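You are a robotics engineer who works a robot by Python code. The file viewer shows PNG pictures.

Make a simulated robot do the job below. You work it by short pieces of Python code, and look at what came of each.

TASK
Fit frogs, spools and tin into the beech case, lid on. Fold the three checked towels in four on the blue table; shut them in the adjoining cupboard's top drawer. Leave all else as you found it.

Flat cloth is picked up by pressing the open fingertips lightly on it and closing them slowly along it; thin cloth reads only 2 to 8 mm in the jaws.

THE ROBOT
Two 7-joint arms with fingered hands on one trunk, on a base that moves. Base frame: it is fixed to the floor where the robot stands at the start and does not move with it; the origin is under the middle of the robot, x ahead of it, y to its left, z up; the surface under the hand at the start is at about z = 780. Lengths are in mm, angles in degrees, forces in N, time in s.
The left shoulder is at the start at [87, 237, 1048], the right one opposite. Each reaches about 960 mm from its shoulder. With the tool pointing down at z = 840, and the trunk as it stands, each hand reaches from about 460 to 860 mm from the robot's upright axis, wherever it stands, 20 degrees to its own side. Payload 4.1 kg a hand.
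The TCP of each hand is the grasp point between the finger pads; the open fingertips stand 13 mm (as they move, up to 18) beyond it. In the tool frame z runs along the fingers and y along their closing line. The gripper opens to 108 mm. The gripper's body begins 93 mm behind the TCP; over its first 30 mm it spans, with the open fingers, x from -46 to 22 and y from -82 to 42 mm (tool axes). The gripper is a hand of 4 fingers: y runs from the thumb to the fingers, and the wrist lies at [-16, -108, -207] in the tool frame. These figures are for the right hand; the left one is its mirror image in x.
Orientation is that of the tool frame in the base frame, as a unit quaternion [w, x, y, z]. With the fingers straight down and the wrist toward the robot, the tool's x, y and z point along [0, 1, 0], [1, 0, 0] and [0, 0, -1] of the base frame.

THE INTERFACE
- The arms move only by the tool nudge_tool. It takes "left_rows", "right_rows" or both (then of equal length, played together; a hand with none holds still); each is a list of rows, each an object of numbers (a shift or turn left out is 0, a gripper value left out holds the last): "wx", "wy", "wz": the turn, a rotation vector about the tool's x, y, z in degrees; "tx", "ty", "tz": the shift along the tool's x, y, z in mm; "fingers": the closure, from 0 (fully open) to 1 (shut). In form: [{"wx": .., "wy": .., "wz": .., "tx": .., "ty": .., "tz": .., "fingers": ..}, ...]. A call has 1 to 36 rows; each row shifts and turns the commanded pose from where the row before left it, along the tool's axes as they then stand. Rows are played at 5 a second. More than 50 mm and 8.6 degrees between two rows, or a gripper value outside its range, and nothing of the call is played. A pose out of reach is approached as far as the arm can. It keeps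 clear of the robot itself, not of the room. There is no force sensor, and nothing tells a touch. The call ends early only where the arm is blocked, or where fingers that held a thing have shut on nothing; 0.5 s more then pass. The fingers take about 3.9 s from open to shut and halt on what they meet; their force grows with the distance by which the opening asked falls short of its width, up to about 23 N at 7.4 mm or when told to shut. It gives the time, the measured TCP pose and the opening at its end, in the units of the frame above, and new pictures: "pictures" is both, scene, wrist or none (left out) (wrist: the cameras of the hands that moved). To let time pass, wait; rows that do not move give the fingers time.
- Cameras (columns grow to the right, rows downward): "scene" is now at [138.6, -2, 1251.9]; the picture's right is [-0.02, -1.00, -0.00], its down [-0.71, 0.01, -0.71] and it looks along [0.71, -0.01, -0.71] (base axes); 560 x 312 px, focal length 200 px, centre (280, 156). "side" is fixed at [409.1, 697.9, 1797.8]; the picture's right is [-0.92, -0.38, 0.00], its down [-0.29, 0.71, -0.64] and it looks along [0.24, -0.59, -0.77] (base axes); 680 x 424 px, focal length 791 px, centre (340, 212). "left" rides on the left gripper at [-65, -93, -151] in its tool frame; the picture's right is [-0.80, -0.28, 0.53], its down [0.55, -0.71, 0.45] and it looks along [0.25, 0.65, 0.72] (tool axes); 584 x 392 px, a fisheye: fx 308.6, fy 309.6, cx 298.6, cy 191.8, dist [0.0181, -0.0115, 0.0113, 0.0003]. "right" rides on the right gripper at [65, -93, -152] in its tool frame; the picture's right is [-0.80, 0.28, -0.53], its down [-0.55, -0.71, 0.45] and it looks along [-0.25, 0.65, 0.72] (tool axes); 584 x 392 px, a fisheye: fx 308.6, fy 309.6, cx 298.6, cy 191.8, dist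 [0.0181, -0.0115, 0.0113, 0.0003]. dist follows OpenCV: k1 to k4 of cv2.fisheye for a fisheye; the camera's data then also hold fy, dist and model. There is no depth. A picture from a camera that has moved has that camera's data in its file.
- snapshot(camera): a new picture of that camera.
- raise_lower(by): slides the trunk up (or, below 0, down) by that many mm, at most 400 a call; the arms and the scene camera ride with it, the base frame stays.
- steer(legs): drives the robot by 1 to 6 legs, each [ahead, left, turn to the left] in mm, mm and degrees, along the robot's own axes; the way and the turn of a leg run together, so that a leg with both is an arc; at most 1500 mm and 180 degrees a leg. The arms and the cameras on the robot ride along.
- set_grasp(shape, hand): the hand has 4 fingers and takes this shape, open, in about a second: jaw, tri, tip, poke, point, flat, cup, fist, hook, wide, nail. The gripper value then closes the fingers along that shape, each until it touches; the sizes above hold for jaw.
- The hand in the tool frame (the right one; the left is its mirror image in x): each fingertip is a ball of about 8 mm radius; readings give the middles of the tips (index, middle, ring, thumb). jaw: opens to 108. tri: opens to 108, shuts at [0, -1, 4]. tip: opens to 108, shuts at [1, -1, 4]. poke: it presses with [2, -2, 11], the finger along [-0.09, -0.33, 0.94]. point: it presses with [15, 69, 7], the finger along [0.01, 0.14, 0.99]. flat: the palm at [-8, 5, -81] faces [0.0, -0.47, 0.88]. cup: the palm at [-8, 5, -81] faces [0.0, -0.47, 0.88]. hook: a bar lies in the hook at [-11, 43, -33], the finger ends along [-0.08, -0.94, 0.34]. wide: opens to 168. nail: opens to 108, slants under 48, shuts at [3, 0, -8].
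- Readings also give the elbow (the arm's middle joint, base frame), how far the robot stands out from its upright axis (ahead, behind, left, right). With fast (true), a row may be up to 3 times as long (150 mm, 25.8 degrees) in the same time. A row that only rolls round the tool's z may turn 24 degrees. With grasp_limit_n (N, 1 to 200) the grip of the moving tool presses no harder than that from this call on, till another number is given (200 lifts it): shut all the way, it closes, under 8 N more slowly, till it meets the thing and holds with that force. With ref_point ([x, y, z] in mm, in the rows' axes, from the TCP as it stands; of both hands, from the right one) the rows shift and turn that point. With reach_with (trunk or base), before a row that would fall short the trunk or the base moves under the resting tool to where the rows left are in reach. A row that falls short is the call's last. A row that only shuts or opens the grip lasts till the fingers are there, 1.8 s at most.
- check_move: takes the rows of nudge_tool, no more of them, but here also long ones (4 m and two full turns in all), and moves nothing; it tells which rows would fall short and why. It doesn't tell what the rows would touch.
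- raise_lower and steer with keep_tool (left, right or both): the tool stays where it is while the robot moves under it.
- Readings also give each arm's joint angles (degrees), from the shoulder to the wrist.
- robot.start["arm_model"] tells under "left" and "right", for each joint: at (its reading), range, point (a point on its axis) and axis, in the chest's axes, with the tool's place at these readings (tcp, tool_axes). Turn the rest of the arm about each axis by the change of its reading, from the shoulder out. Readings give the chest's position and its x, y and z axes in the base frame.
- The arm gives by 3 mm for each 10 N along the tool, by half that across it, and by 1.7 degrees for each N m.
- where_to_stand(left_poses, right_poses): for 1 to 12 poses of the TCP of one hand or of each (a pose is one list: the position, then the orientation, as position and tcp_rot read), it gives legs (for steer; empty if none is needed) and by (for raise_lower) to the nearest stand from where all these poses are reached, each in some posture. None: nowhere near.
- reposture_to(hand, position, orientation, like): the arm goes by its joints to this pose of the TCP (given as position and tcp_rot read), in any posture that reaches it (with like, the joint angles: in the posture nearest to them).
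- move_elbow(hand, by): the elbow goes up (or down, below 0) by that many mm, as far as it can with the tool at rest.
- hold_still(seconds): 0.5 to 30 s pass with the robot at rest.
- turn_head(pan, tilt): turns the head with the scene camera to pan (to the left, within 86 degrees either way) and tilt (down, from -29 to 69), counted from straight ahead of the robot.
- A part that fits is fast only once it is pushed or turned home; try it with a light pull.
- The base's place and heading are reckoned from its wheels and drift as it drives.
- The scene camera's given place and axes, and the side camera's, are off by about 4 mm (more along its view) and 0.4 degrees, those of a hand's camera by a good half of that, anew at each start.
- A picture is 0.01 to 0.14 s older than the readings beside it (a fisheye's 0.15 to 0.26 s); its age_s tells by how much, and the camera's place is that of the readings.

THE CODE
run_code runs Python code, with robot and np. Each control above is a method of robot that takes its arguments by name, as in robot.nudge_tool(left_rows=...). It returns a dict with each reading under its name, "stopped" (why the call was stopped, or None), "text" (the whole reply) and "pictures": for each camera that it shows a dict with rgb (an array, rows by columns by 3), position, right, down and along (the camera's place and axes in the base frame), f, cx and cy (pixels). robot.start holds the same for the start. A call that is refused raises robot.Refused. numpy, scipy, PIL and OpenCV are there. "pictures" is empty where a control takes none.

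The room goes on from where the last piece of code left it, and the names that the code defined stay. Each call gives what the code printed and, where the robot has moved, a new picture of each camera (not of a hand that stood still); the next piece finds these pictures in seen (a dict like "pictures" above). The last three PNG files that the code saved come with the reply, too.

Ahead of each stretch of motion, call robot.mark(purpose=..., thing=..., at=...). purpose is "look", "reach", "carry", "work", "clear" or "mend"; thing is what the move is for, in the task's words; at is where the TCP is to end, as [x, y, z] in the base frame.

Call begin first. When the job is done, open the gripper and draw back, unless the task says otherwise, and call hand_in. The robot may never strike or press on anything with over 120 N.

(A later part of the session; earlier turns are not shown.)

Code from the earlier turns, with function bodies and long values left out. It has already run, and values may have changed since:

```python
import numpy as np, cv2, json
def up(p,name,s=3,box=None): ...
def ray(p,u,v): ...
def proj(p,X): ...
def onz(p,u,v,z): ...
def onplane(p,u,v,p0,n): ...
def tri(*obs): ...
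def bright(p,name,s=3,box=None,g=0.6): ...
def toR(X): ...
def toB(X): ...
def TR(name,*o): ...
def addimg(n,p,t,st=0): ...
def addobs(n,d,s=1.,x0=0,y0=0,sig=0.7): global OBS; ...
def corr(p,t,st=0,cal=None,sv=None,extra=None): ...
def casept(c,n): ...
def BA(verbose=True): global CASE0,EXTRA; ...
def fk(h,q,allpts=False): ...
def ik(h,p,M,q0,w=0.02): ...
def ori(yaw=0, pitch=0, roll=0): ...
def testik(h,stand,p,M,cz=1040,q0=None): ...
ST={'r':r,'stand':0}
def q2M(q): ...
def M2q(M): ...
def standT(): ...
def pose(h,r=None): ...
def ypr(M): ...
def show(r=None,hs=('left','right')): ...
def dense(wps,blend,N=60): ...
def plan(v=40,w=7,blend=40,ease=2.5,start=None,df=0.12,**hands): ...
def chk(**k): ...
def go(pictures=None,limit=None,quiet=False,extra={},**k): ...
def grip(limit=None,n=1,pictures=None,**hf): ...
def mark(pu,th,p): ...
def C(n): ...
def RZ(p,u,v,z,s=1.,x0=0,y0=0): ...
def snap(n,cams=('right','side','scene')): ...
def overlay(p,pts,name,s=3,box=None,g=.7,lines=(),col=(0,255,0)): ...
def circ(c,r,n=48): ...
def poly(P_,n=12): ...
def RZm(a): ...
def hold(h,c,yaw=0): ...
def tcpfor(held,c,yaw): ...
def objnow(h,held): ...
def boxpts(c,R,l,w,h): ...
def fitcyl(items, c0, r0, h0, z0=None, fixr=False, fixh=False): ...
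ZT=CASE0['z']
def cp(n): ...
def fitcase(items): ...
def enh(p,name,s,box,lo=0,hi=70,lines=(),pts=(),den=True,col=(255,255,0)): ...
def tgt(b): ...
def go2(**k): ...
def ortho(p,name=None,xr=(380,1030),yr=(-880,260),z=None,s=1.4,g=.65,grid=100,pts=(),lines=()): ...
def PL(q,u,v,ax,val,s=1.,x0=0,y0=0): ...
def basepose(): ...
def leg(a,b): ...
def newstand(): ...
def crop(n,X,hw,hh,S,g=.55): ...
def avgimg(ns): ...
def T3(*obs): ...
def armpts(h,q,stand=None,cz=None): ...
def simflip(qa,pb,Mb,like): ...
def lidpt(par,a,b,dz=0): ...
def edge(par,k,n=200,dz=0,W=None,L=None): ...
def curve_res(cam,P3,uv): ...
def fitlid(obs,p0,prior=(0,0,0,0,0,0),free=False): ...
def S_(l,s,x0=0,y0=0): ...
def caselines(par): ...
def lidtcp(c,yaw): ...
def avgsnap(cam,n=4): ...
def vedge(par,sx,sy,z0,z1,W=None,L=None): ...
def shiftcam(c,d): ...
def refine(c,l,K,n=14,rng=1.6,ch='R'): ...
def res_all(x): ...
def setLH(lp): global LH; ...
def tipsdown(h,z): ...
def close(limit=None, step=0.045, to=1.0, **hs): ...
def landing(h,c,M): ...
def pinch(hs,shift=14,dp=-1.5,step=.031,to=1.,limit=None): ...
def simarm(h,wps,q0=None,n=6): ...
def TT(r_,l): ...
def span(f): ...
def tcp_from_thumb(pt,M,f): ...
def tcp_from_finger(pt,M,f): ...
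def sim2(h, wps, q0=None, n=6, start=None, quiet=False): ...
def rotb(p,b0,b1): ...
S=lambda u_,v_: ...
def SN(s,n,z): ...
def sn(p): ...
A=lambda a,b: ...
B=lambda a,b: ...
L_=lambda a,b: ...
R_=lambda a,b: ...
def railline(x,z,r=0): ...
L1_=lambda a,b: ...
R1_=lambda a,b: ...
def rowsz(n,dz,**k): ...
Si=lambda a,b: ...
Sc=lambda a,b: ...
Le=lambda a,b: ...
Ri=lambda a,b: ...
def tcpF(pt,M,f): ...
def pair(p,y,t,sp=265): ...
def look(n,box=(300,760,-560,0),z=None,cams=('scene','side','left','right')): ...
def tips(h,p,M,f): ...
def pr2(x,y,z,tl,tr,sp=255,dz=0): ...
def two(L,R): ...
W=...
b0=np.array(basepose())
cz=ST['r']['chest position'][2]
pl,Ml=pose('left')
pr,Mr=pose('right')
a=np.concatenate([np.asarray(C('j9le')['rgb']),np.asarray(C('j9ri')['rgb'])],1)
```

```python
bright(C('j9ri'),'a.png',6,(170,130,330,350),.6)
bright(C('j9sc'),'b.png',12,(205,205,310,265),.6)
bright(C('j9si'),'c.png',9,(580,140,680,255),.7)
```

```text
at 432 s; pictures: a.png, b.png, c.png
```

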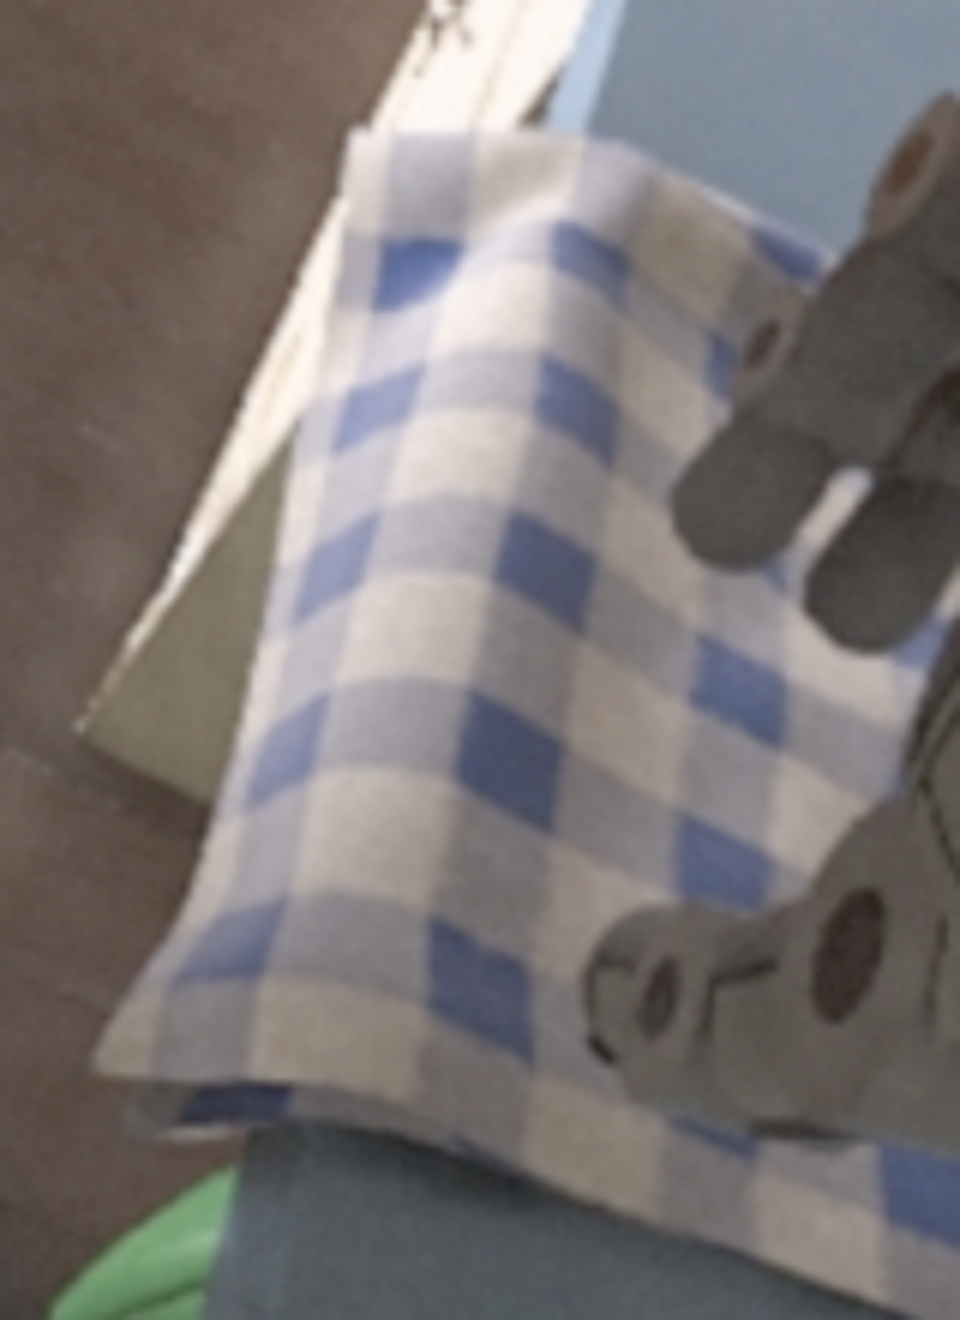

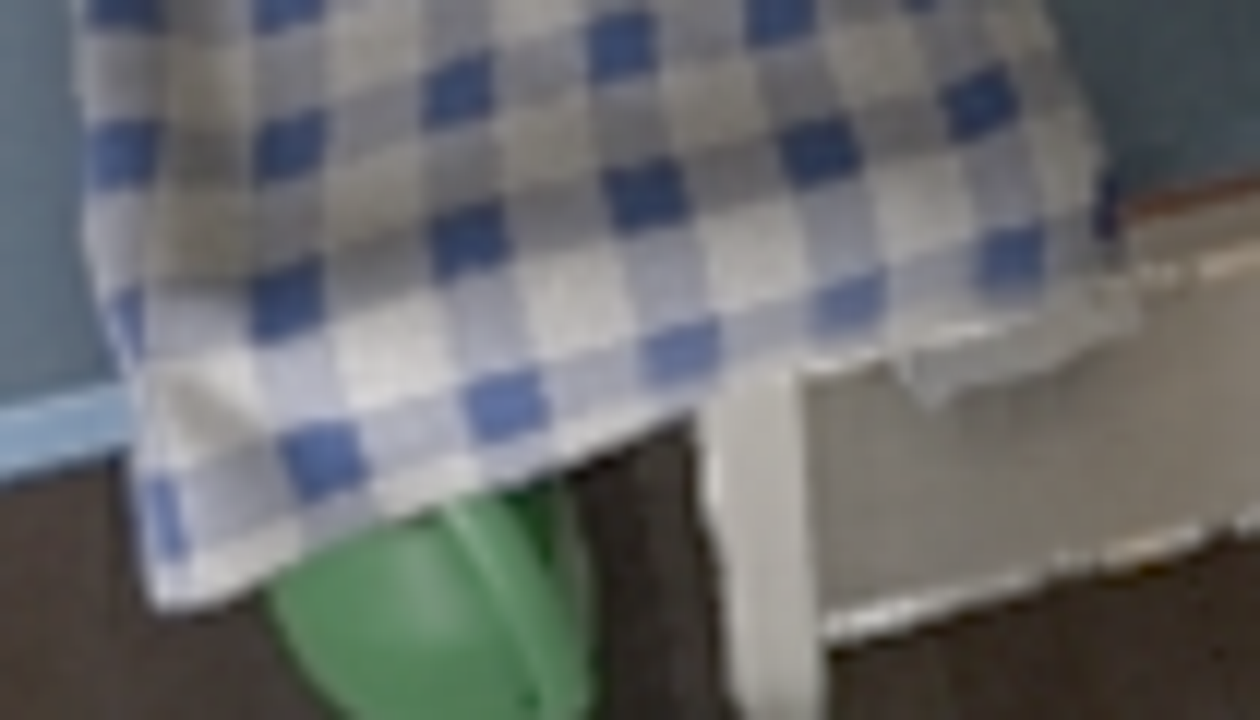

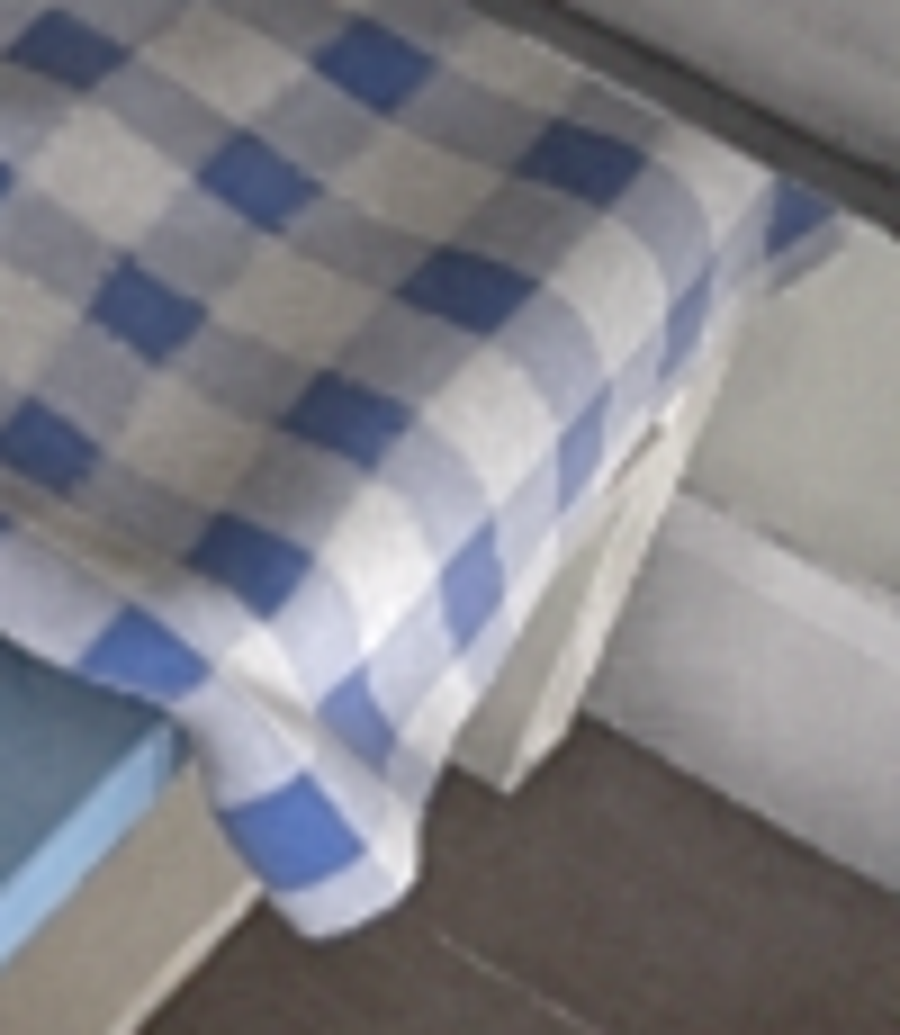

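```python
ri=lambda u,v:('j9ri',u,v,6,170,130); sc=lambda u,v:('j9sc',u,v,12,205,205); si=lambda u,v:('j9si',u,v,9,580,140)
for a,b,c in [((415,275),(322,462),(358,715)),((378,408),(505,402),(472,582)),((338,565),(680,352),(584,450)),((290,750),(848,303),(687,325)),((232,945),(1010,258),None)]:
    print('col1',T3(*([ri(*a),sc(*b)]+([si(*c)] if c else []))))
for a,b,c in [((575,412),(470,238),(348,418)),((545,570),(645,195),(465,292)),((510,760),(820,150),(582,165))]:
    print('col2',T3(ri(*a),sc(*b),si(*c)))
print('fold end top',T3(ri(352,132),si(415,880),sc(175,610)))
print('hem corner',T3(ri(93,1070),sc(1110,290)),T3(ri(125,1135),sc(1135,325)))
print('table edge',RZ(C('j9ri'),250,1140,ZT,6,170,130),RZ(C('j9ri'),210,1300,ZT,6,170,130),RZ(C('j9ri'),590,125,ZT,6,170,130),RZ(C('j9si'),160,720,ZT,9,580,140))
```

```text
col1 (array([ 380.2, -136. ,  764.3]), [1.0, 2.0, 2.1])
col1 (array([ 382.6, -180.6,  764.2]), [0.8, 1.0, 0.8])
col1 (array([ 384.4, -224.8,  764.6]), [0.7, 1.0, 0.7])
col1 (array([ 386.5, -268.4,  764.4]), [0.5, 0.7, 0.6])
col1 (array([ 386.4, -310.5,  767.5]), [0.2, 0.2])
col2 (array([ 415.2, -178.8,  787.6]), [0.8, 1.0, 0.9])
col2 (array([ 416. , -223.1,  787.4]), [0.6, 0.9, 0.7])
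col2 (array([ 416.6, -268.3,  788.2]), [0.4, 0.6, 0.3])
fold end top (array([ 352.5, -103.4,  767.7]), [3.0, 3.0, 4.1])
hem corner (array([ 374.9, -335. ,  758.5]), [1.2, 1.2]) (array([ 378. , -339.6,  745.2]), [6.3, 6.3])
table edge [ 392.3 -347.6  782.6] [ 392.4 -371.9  782.6] [403.3 -73.7 782.6] [403.6 -95.7 782.6]
at 432 s; pictures: none, as the robot has not moved
```

```python
b0=np.array(basepose()); cz=ST['r']['chest position'][2]
b1=np.array((-190,-30,-4.)); c1=cz
for h,y,yw in (('left',-125,-4),('right',-303,4)):
    pa,Ma=pose(h)
    pb=rotb(np.array(pa,float),b0,b1)+[0,0,c1-cz]; Mb=RZm(b1[2]-b0[2])@Ma
    sim2(h,[(b1,c1,pb,Mb),(b1,c1,(325,y,800),ori(yw,55,0)),(b1,c1,(360,y,767),ori(yw,62,0)),(b1,c1,(418,y,767),ori(yw,62,0)),(b1,c1,(450,y+20,1000),ori(yw,50,0)),(b1,c1,(440,y+290,1110),ori(yw,45,0)),(b1,c1,(620,y+290,940),ori(yw,35,0)),(b1,c1,(450,y+290,815),ori(yw,42,0))])
```

```text
left [ 484. -178.  884.] q [ 85.  25. -79.  79.  93. -51.  -8.] e 0.0 el [ 301.  200. 1147.] wr [ 485.  -88. 1100.]
left [ 325 -125  800] q [ 21.  12. -75.  97. -69. -81.  91.] e 0.0 el [ 55. 235. 796.] wr [ 95. -93. 830.]
left [ 360 -125  767] q [ 24.  12. -76.  84. -75. -79. 105.] e 0.0 el [ 73. 233. 804.] wr [128. -93. 769.]
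left [ 418 -125  767] q [ 29.  12. -73.  78. -72. -75. 108.] e 0.0 el [102. 225. 819.] wr [186. -93. 769.]
left [ 450 -105 1000] q [ 42.  13. -57. 111. -37. -85.  66.] e 0.0 el [182. 212. 880.] wr [ 224.  -73. 1050.]
left [ 440  165 1110] q [ 34.  45. -24. 141.   0. -85.  53.] e 0.0 el [143. 424. 942.] wr [ 219.  197. 1180.]
left [620 165 940] q [ 36.  36. -31.  99.  -0. -56.  52.] e 0.0 el [159. 373. 914.] wr [ 414.  196. 1047.]
left [450 165 815] q [  4.  29. -29. 114. -33. -43.  61.] e 0.0 el [-38. 372. 807.] wr [233. 196. 896.]
right [ 236. -182.  886.] q [ 71.  78. -86. 139. 100. -22. -27.] e 0.0 el [  66. -608. 1190.] wr [ 237. -340. 1059.]
right [ 325 -303  800] q [-19.   7. -13. 122.  -7. -11.  11.] e 0.1 el [-236. -304.  776.] wr [  95. -335.  830.]
right [ 360 -303  767] q [-15.   4. -11. 108.  -5.   5.   7.] e 0.0 el [-206. -289.  769.] wr [ 128. -335.  769.]
right [ 418 -303  767] q [ -6.   3.  -9. 101.  -4.   4.   7.] e 0.0 el [-148. -290.  763.] wr [ 186. -335.  769.]
right [ 450 -283 1000] q [ 17.  10. -10. 129.  -4. -57.  16.] e 0.0 el [   5. -339.  794.] wr [ 224. -315. 1050.]
right [ 440  -13 1110] q [ 40. -17. -30. 115. -34. -82.  23.] e 0.0 el [ 109. -136.  878.] wr [ 219.  -45. 1180.]
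right [620 -13 940] q [ 45. -11. -21.  74. -27. -54.  37.] e 0.0 el [ 145. -172.  895.] wr [ 414.  -43. 1048.]
right [450 -13 815] q [ 10. -10. -36.  93. -52. -42.  48.] e 0.0 el [ -44. -191.  783.] wr [233. -44. 896.]
at 432 s; pictures: none, as the robot has not moved
```

```python
mark('reach','blue checked towel',(360,-303,767))
r=robot.steer(legs=[leg(basepose(),np.array((-190,-30,-4.)))]);ST['r']=r;newstand()
print(basepose(),r['stopped']); show()
WL=[((400,-135,870),ori(-45,22,0),.4),((335,-125,800),ori(-4,56,0),.1),((345,-125,772),ori(-4,62,0),.05)]
WR=[((265,-275,870),ori(45,32,0),.4),((325,-303,800),ori(4,56,0),.1),((345,-303,772),ori(4,62,0),.05)]
rows,path=plan(left=WL,right=WR,v=[35,35,20])
print(len(rows['left_rows']),robot.check_move(**{a:b[:36] for a,b in rows.items()})['text'][:700])
```

```text
[-172.   -32.4   -4.4] None
left [ 482.7 -180.9  885.2] ypr [-80.3  -5.   -0.2] w 41.6 q [ 86.   27.9 -80.1  85.7  90.2 -50.   -2.2] elb [ 301.1  214.4 1157. ]
right [ 234.3 -183.1  887.3] ypr [84.8 15.1 -0.1] w 42.6 q [ 71.1  79.9 -87.3 143.7  93.1 -20.7 -22. ] elb [  51.1 -613.7 1195. ]
t 433.9 stopped None chest [-167.   -32.8 1148.5]
19 every row is in reach
left fingertips at the last pose, as now bent (base frame): [[291.0, -252.0, 794.0], [299.0, -235.0, 794.0], [303.0, -217.0, 797.0], [270.0, -231.0, 742.0]]
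right fingertips at the last pose, as now bent (base frame): [[236.0, -401.0, 796.0], [231.0, -418.0, 796.0], [155.0, -414.0, 793.0], [205.0, -404.0, 744.0]]
at 434 s; pictures: scene, right, left, side
```

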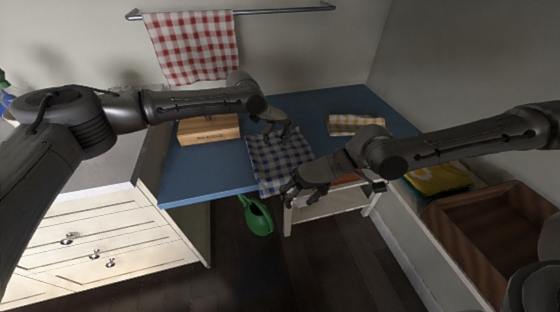

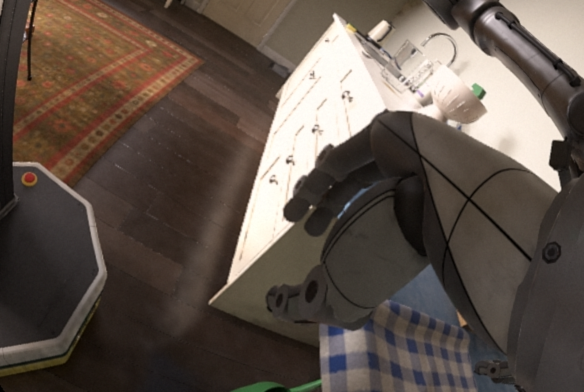

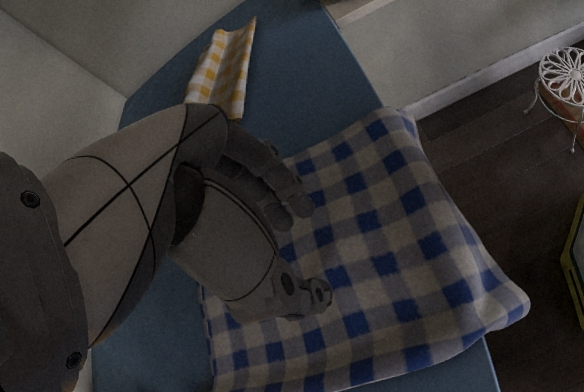

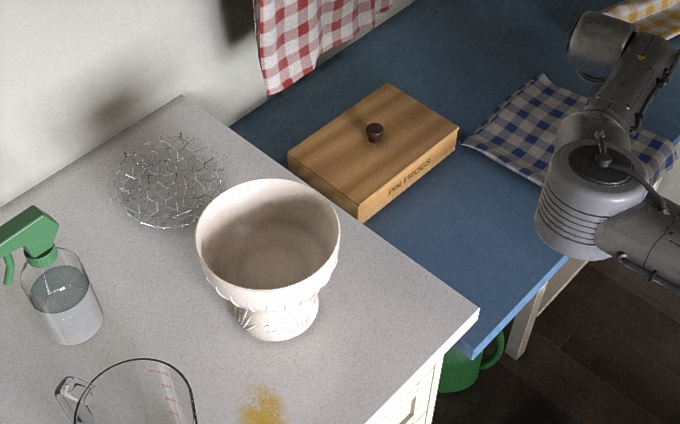

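```python
go2(left=WL,right=WR,v=[35,35,20])
look('k0')
bright(C('k0sc'),'a.png',5,(170,90,420,270),.7)
bright(C('k0le'),'b.png',2.4,None,.55)
bright(C('k0ri'),'c.png',2.4,None,.55)
print(ST['r']['left_fingertips'],ST['r']['right_fingertips'])
```

```text
left [ 343.6 -125.3  770. ] ypr [-3.7 62.3 -0. ] w 103.0 q [ 25.4  13.3 -80.8  87.8 -74.8 -85.  102.9] elb [ 75.1 237.  806. ]
right [ 344.8 -304.   772.3] ypr [ 4.6 62.5 -0.8] w 103.0 q [-18.4   3.7 -10.7 111.  -13.9   7.8  14.6] elb [-233.3 -282.   774. ]
t 438.8 stopped None chest [-169.9  -31.5 1148.2]
[[-9.2, 59.2, 4.3], [8.5, 57.6, 5.1], [28.0, 59.0, 1.1], [6.6, -58.1, 3.0]] [[9.3, 58.9, 4.1], [-9.6, 58.1, 3.4], [-27.2, -8.0, -59.5], [-7.1, -58.9, 3.1]]
at 439 s; pictures: scene, right, left, side, a.png, b.png, c.png
```

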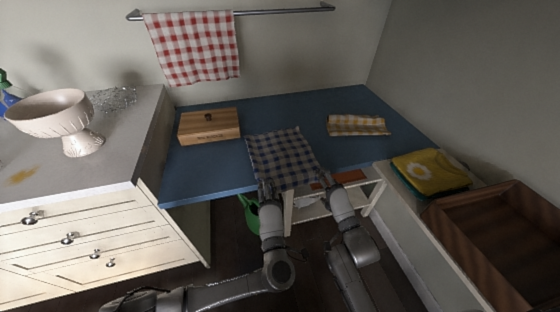

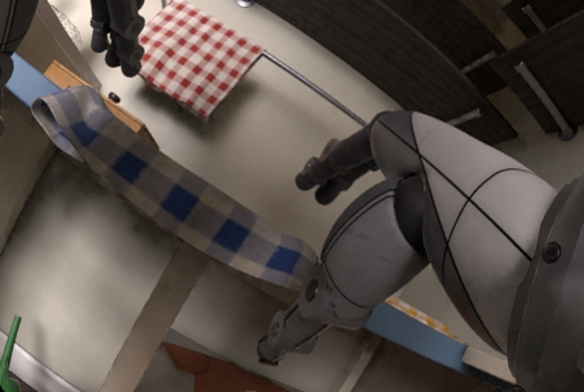

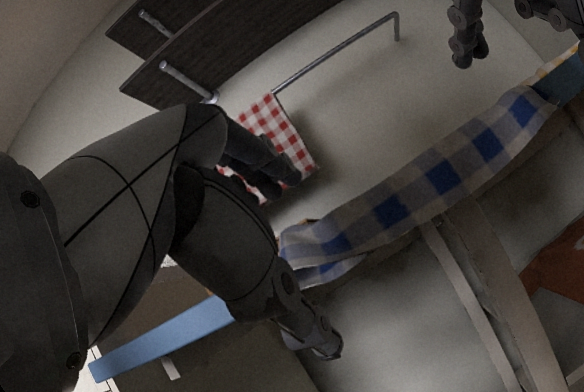

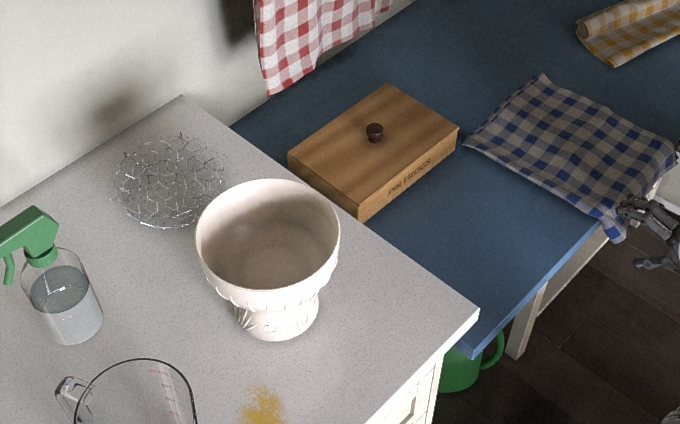

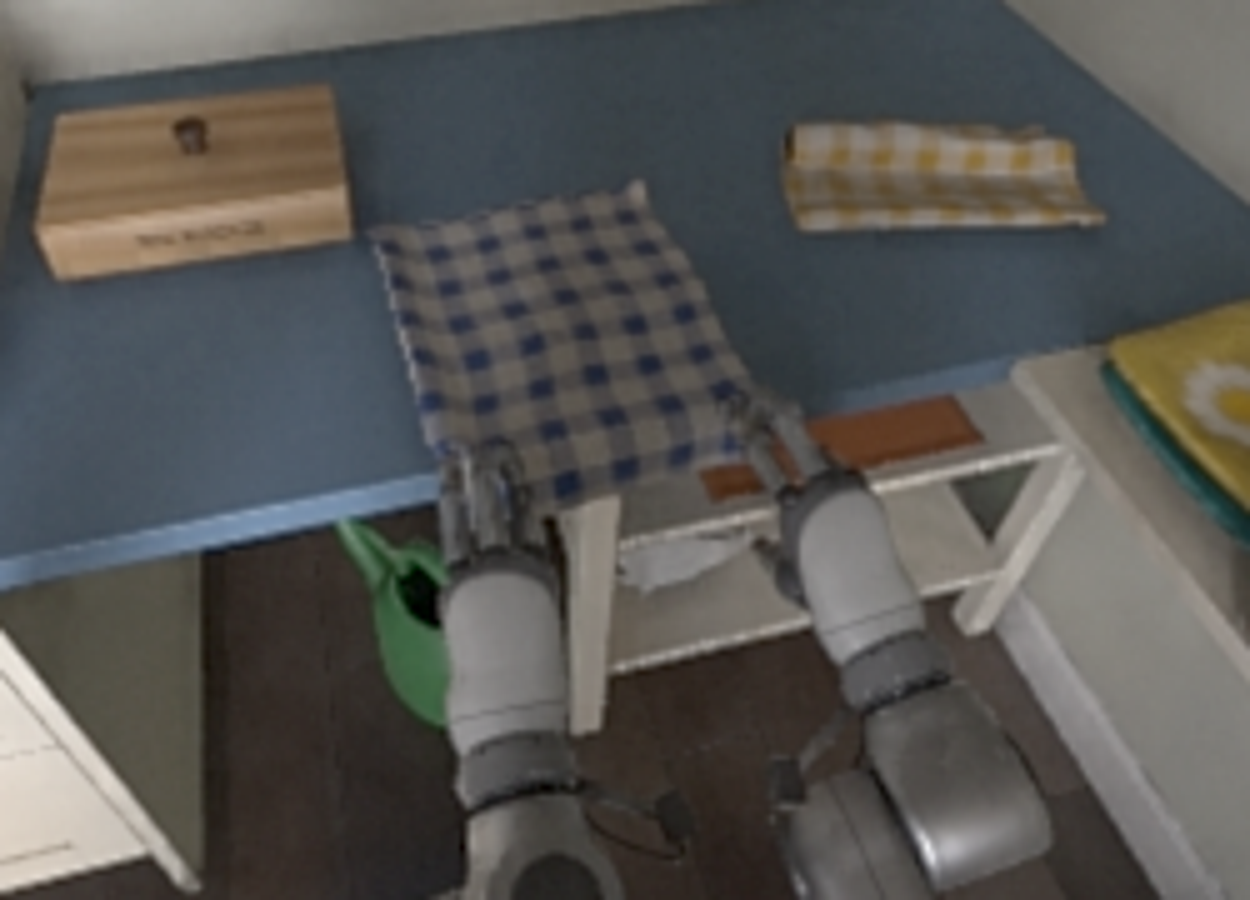

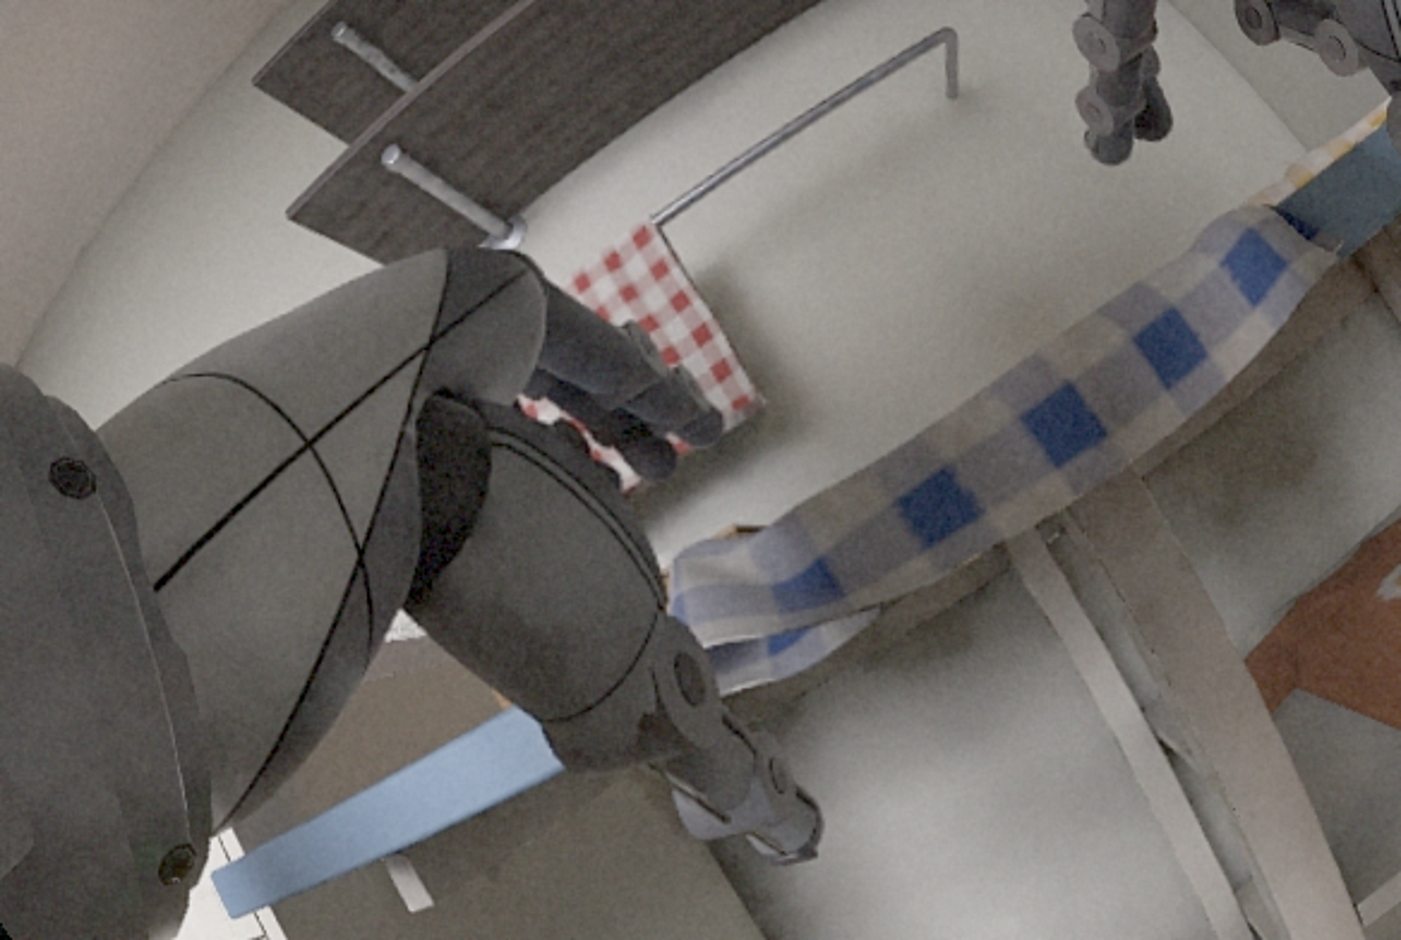

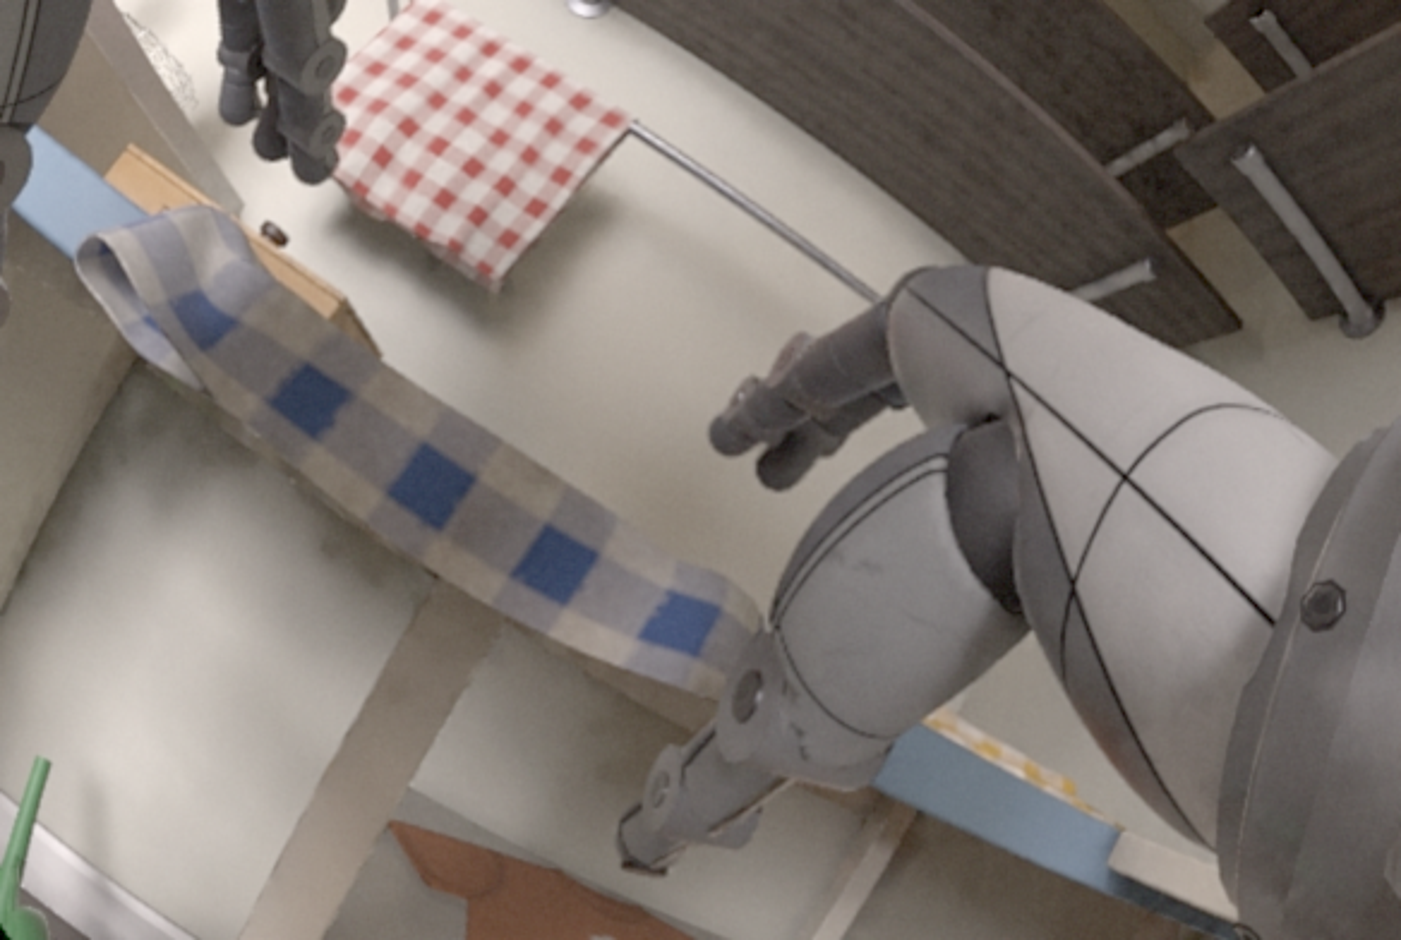

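```python
le=lambda u,v:('k0le',u,v,2.4,0,0); ri=lambda u,v:('k0ri',u,v,2.4,0,0)
for a,b in [((808,587),(203,318)),((938,508),(308,401)),((1063,424),(432,486)),((1170,347),(555,565)),((1255,267),(680,624))]:
    print('col1',T3(le(*a),ri(*b)))
for a,b in [((965,558),(277,446)),((1100,480),(400,547)),((1205,402),(527,625)),((1285,318),(655,677))]:
    print('edge',T3(le(*a),ri(*b)))
print('low layer at fold',T3(le(790,677),ri(150,365)))
for uv in [(213,873),(520,710)]: print('top edge',PL(C('k0le'),*uv,0,402,2.4))
for uv in [(232,917),(562,768)]: print('bot edge',PL(C('k0le'),*uv,0,402,2.4))
for uv in [(922,727),(1115,832)]: print('top edge',PL(C('k0ri'),*uv,0,402,2.4))
for uv in [(872,785),(1105,893)]: print('bot edge',PL(C('k0ri'),*uv,0,402,2.4))
print('hem',PL(C('k0le'),1337,255,0,378,2.4),PL(C('k0le'),1270,205,0,400,2.4))
ortho(C('k0sc'),'a.png',(320,740),(-440,0),ZT,2.4,.7,50)
```

```text
col1 (array([ 363.7, -143.6,  763.7]), [1.4, 1.4])
col1 (array([ 365. , -185. ,  762.8]), [1.7, 1.7])
col1 (array([ 367.7, -227. ,  763.1]), [1.6, 1.6])
col1 (array([ 368.5, -267.1,  763.4]), [1.6, 1.6])
col1 (array([ 366.4, -305.6,  767.5]), [1.3, 1.3])
edge (array([ 366.8, -184.1,  747.6]), [1.5, 1.5])
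edge (array([ 371.2, -228.2,  744.3]), [1.7, 1.7])
edge (array([ 375.6, -269.8,  744.7]), [1.5, 1.5])
edge (array([ 376. , -309.8,  750.3]), [1.1, 1.1])
low layer at fold (array([ 400.9, -116.6,  741.7]), [2.2, 2.2])
top edge [402.  239.1 780.9]
top edge [402.  -17.8 780.2]
bot edge [402.  241.2 753.7]
bot edge [402.  -22.2 753.4]
top edge [ 402.  -418.6  778.9]
top edge [ 402.  -553.2  778.8]
bot edge [ 402.  -411.   750.7]
bot edge [ 402.  -568.6  750.3]
hem [ 378.  -343.   756.5] [ 400.  -348.3  784.6]
at 439 s; pictures: a.png
```

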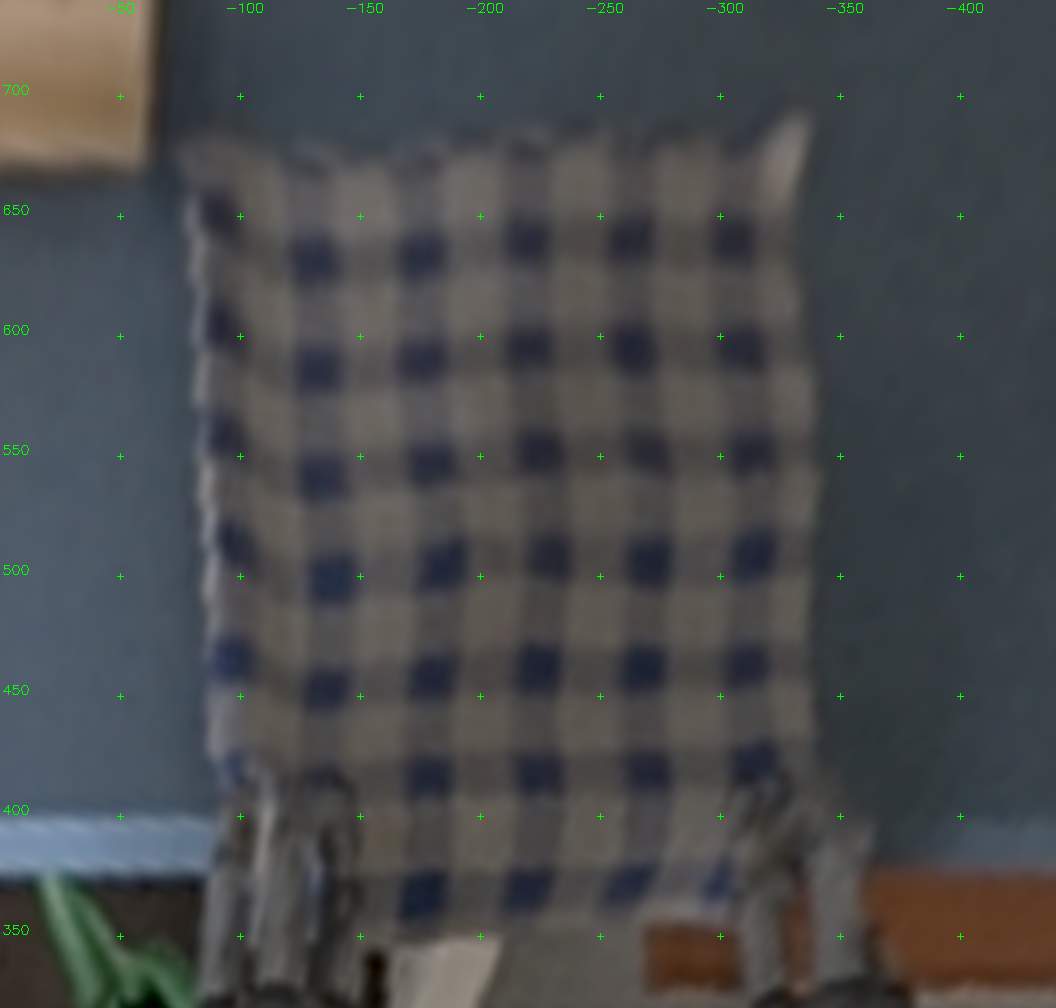

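```python
def thumbwp(h,x,y,z,f,pitch,yaw=None):
    yaw=(-4 if h=='left' else 4) if yaw is None else yaw
    M=ori(yaw,pitch,0); p=tcp_from_thumb((x,y,z),M,f); p[1]=y
    return (p,M,f)
TP=[(350,703,0,68),(416,703,0,68),(404,733,.05,68),(391,752,.2,66),(390,774,.52,62)]
WL=[thumbwp('left',x,-129,z,f,p) for x,z,f,p in TP]; WR=[thumbwp('right',x,-304,z+2,f,p) for x,z,f,p in TP]
for w in WL: print(tips('left',*w)[[1,3]].tolist())
mark('reach','blue checked towel',WR[-1][0])
go2(left=WL,right=WR,v=[20,22,12,10,10],blend=8,df=.06)
look('k1')
bright(C('k1si'),'a.png',7,(560,120,680,260),.7)
bright(C('k1le'),'b.png',2.4,None,.55)
bright(C('k1ri'),'c.png',2.4,None,.55)
print(ST['r']['left_fingertips'],ST['r']['right_fingertips'])
```

```text
[[397.9, -120.9, 816.6], [350.3, -120.6, 703.1]]
[[463.9, -120.9, 816.6], [416.3, -120.6, 703.1]]
[[449.9, -120.8, 841.6], [404.3, -121.0, 733.1]]
[[434.2, -120.7, 844.5], [391.2, -122.3, 752.1]]
[[423.6, -120.4, 833.3], [390.0, -125.2, 774.1]]
left [ 404.2 -129.5  805.4] ypr [-4.2 61.9 -0.1] w 86.4 q [ 30.5  14.  -75.7  88.2 -69.3 -80.  100.7] elb [109.4 233.8 824. ]
right [ 403.3 -304.4  807.3] ypr [ 3.5 62.   0.2] w 69.4 q [ -9.5   4.1  -9.8 110.7 -13.1  -0.9  15.8] elb [-175.1 -292.4  764. ]
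t 442.7 stopped None chest [-169.3  -31.6 1148.2]
[[-7.7, 51.6, 5.9], [9.6, 34.5, 4.0], [26.5, 37.2, 0.4], [6.3, -51.6, 3.0]] [[8.8, 32.9, 3.3], [-9.8, 33.1, 4.1], [-27.2, -8.0, -59.5], [-6.7, -49.6, 3.0]]
at 444 s; pictures: scene, right, left, side, a.png, b.png, c.png
```

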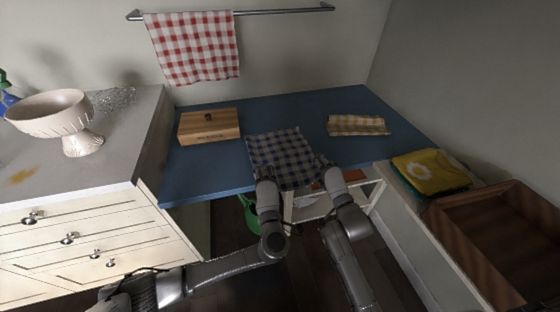

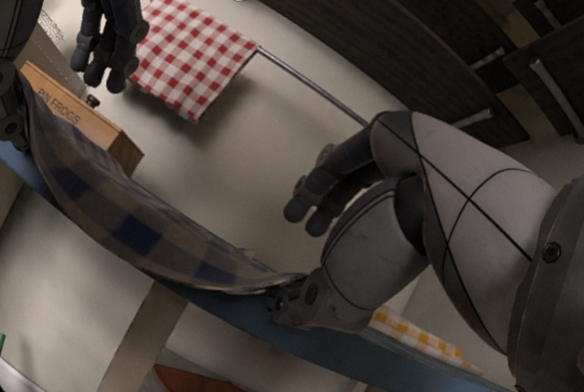

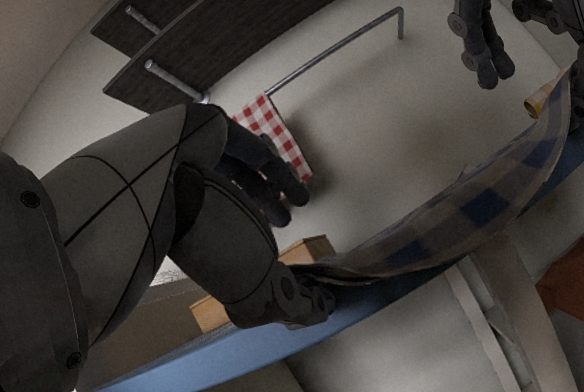

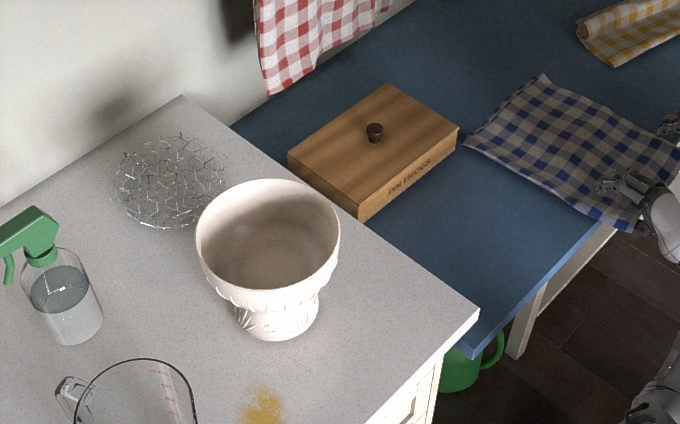

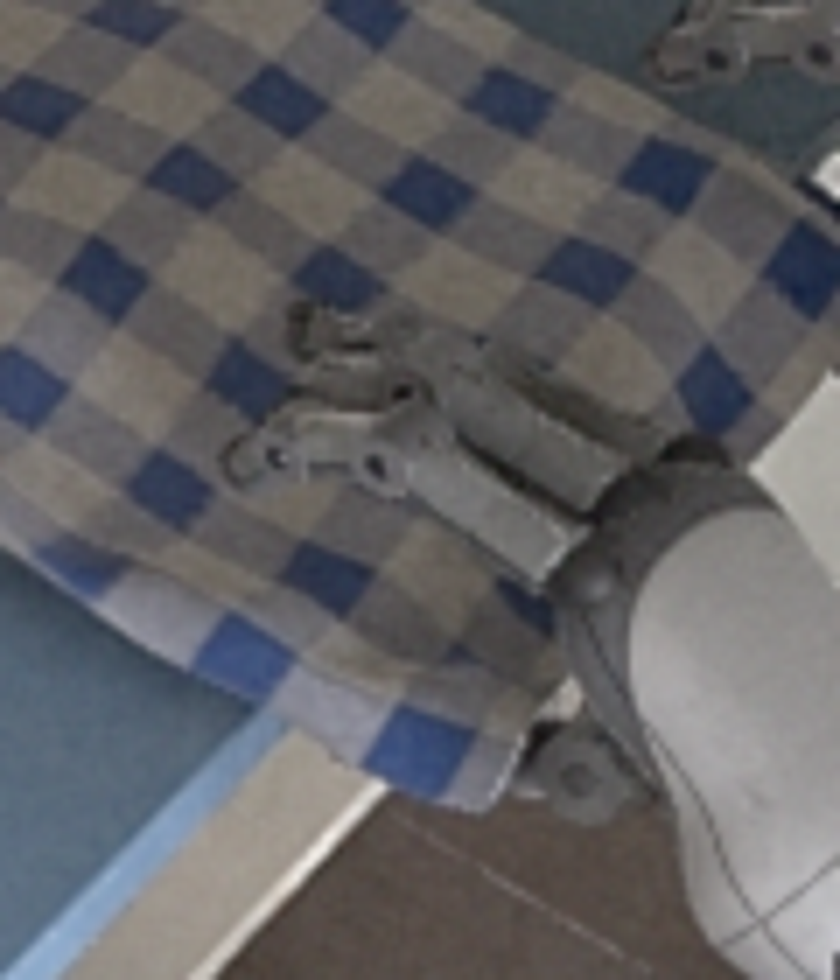

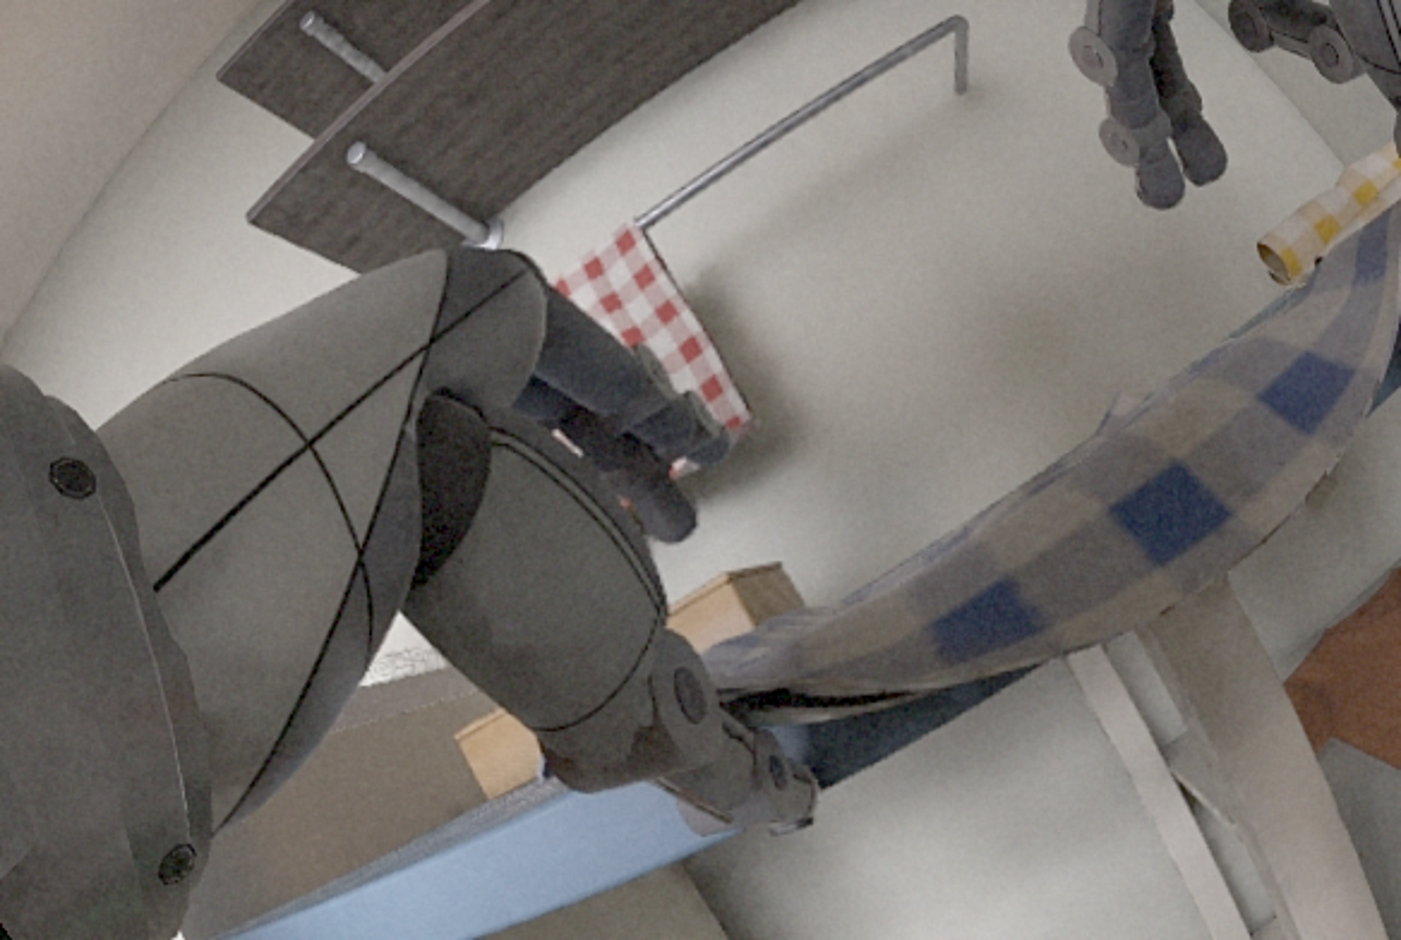

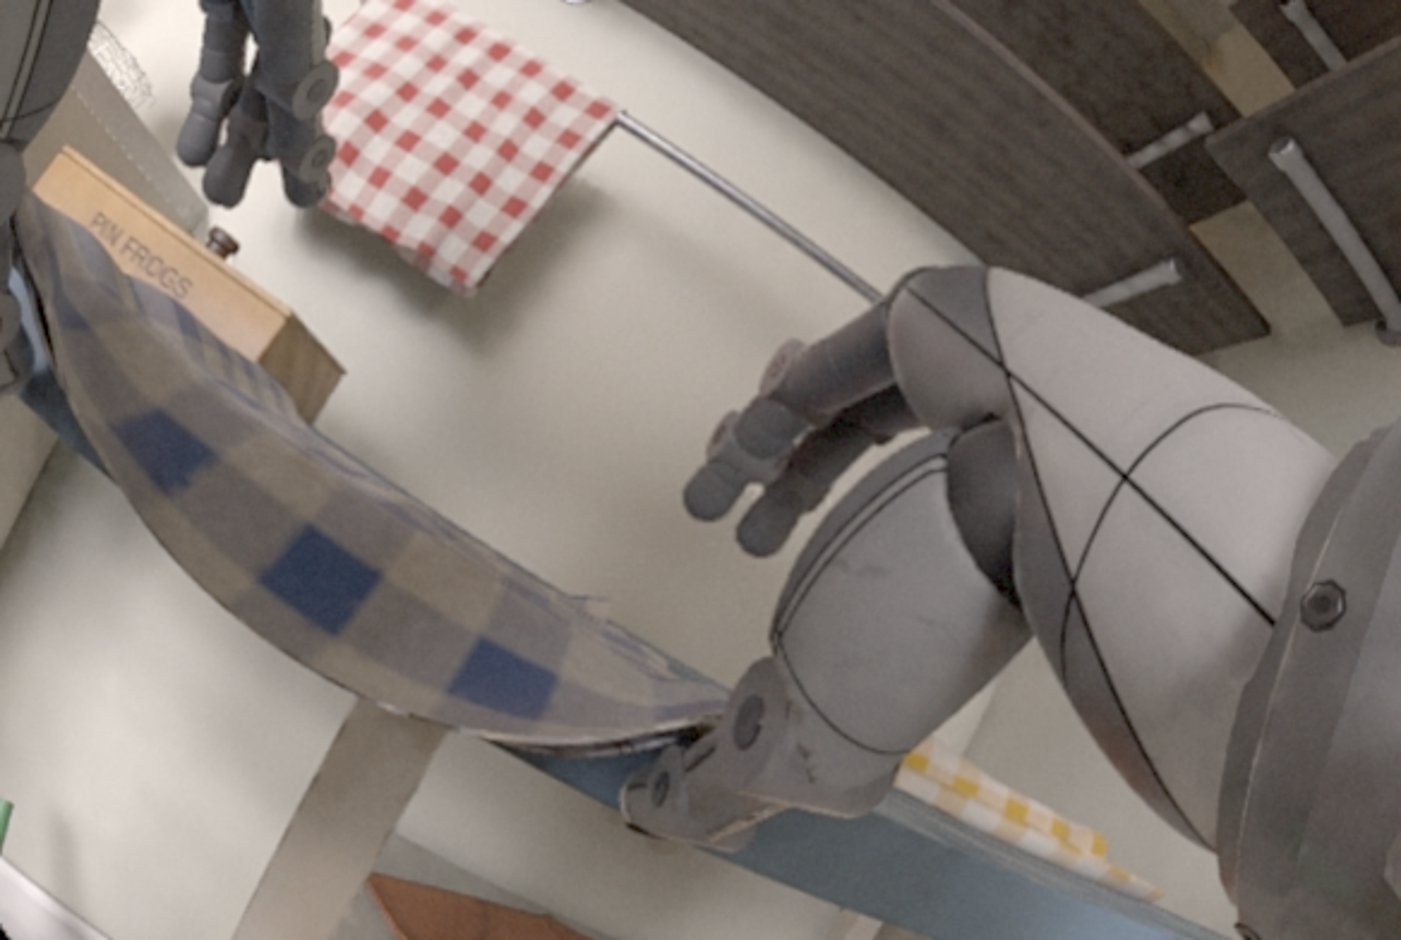

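```python
mark('work','blue checked towel',(397,-304,803))
WL=[thumbwp('left',388,-129,781,.66,60)]; WR=[thumbwp('right',388,-304,781,.66,60)]
print(WL[0][0],WR[0][0])
go2(left=WL,right=WR,v=6,df=.04,ease=0)
print(ST['r']['left_fingertips'],ST['r']['right_fingertips'])
```

```text
[ 398.9 -129.   805.3] [ 398.9 -304.   805.3]
left [ 399.3 -129.2  805.9] ypr [-4.1 60.3  0.1] w 37.1 q [ 29.9  13.9 -75.4  89.8 -68.  -80.1  98.7] elb [105.9 234.6 822. ]
right [ 399.4 -304.2  805.4] ypr [ 3.8 60.   0.3] w 40.0 q [ -9.9   5.4 -10.7 112.2 -13.1  -3.8  16.6] elb [-177.7 -299.7  765. ]
t 445.0 stopped None chest [-169.3  -31.7 1148.2]
[[-7.6, 25.7, 4.7], [9.7, 27.1, 3.4], [27.5, 26.1, -0.7], [3.0, -23.9, 2.8]] [[9.1, 28.0, 3.6], [-9.3, 28.4, 4.8], [-27.2, -8.0, -59.5], [-1.9, -26.1, 3.8]]
at 445 s; pictures: scene, right, left, side
```

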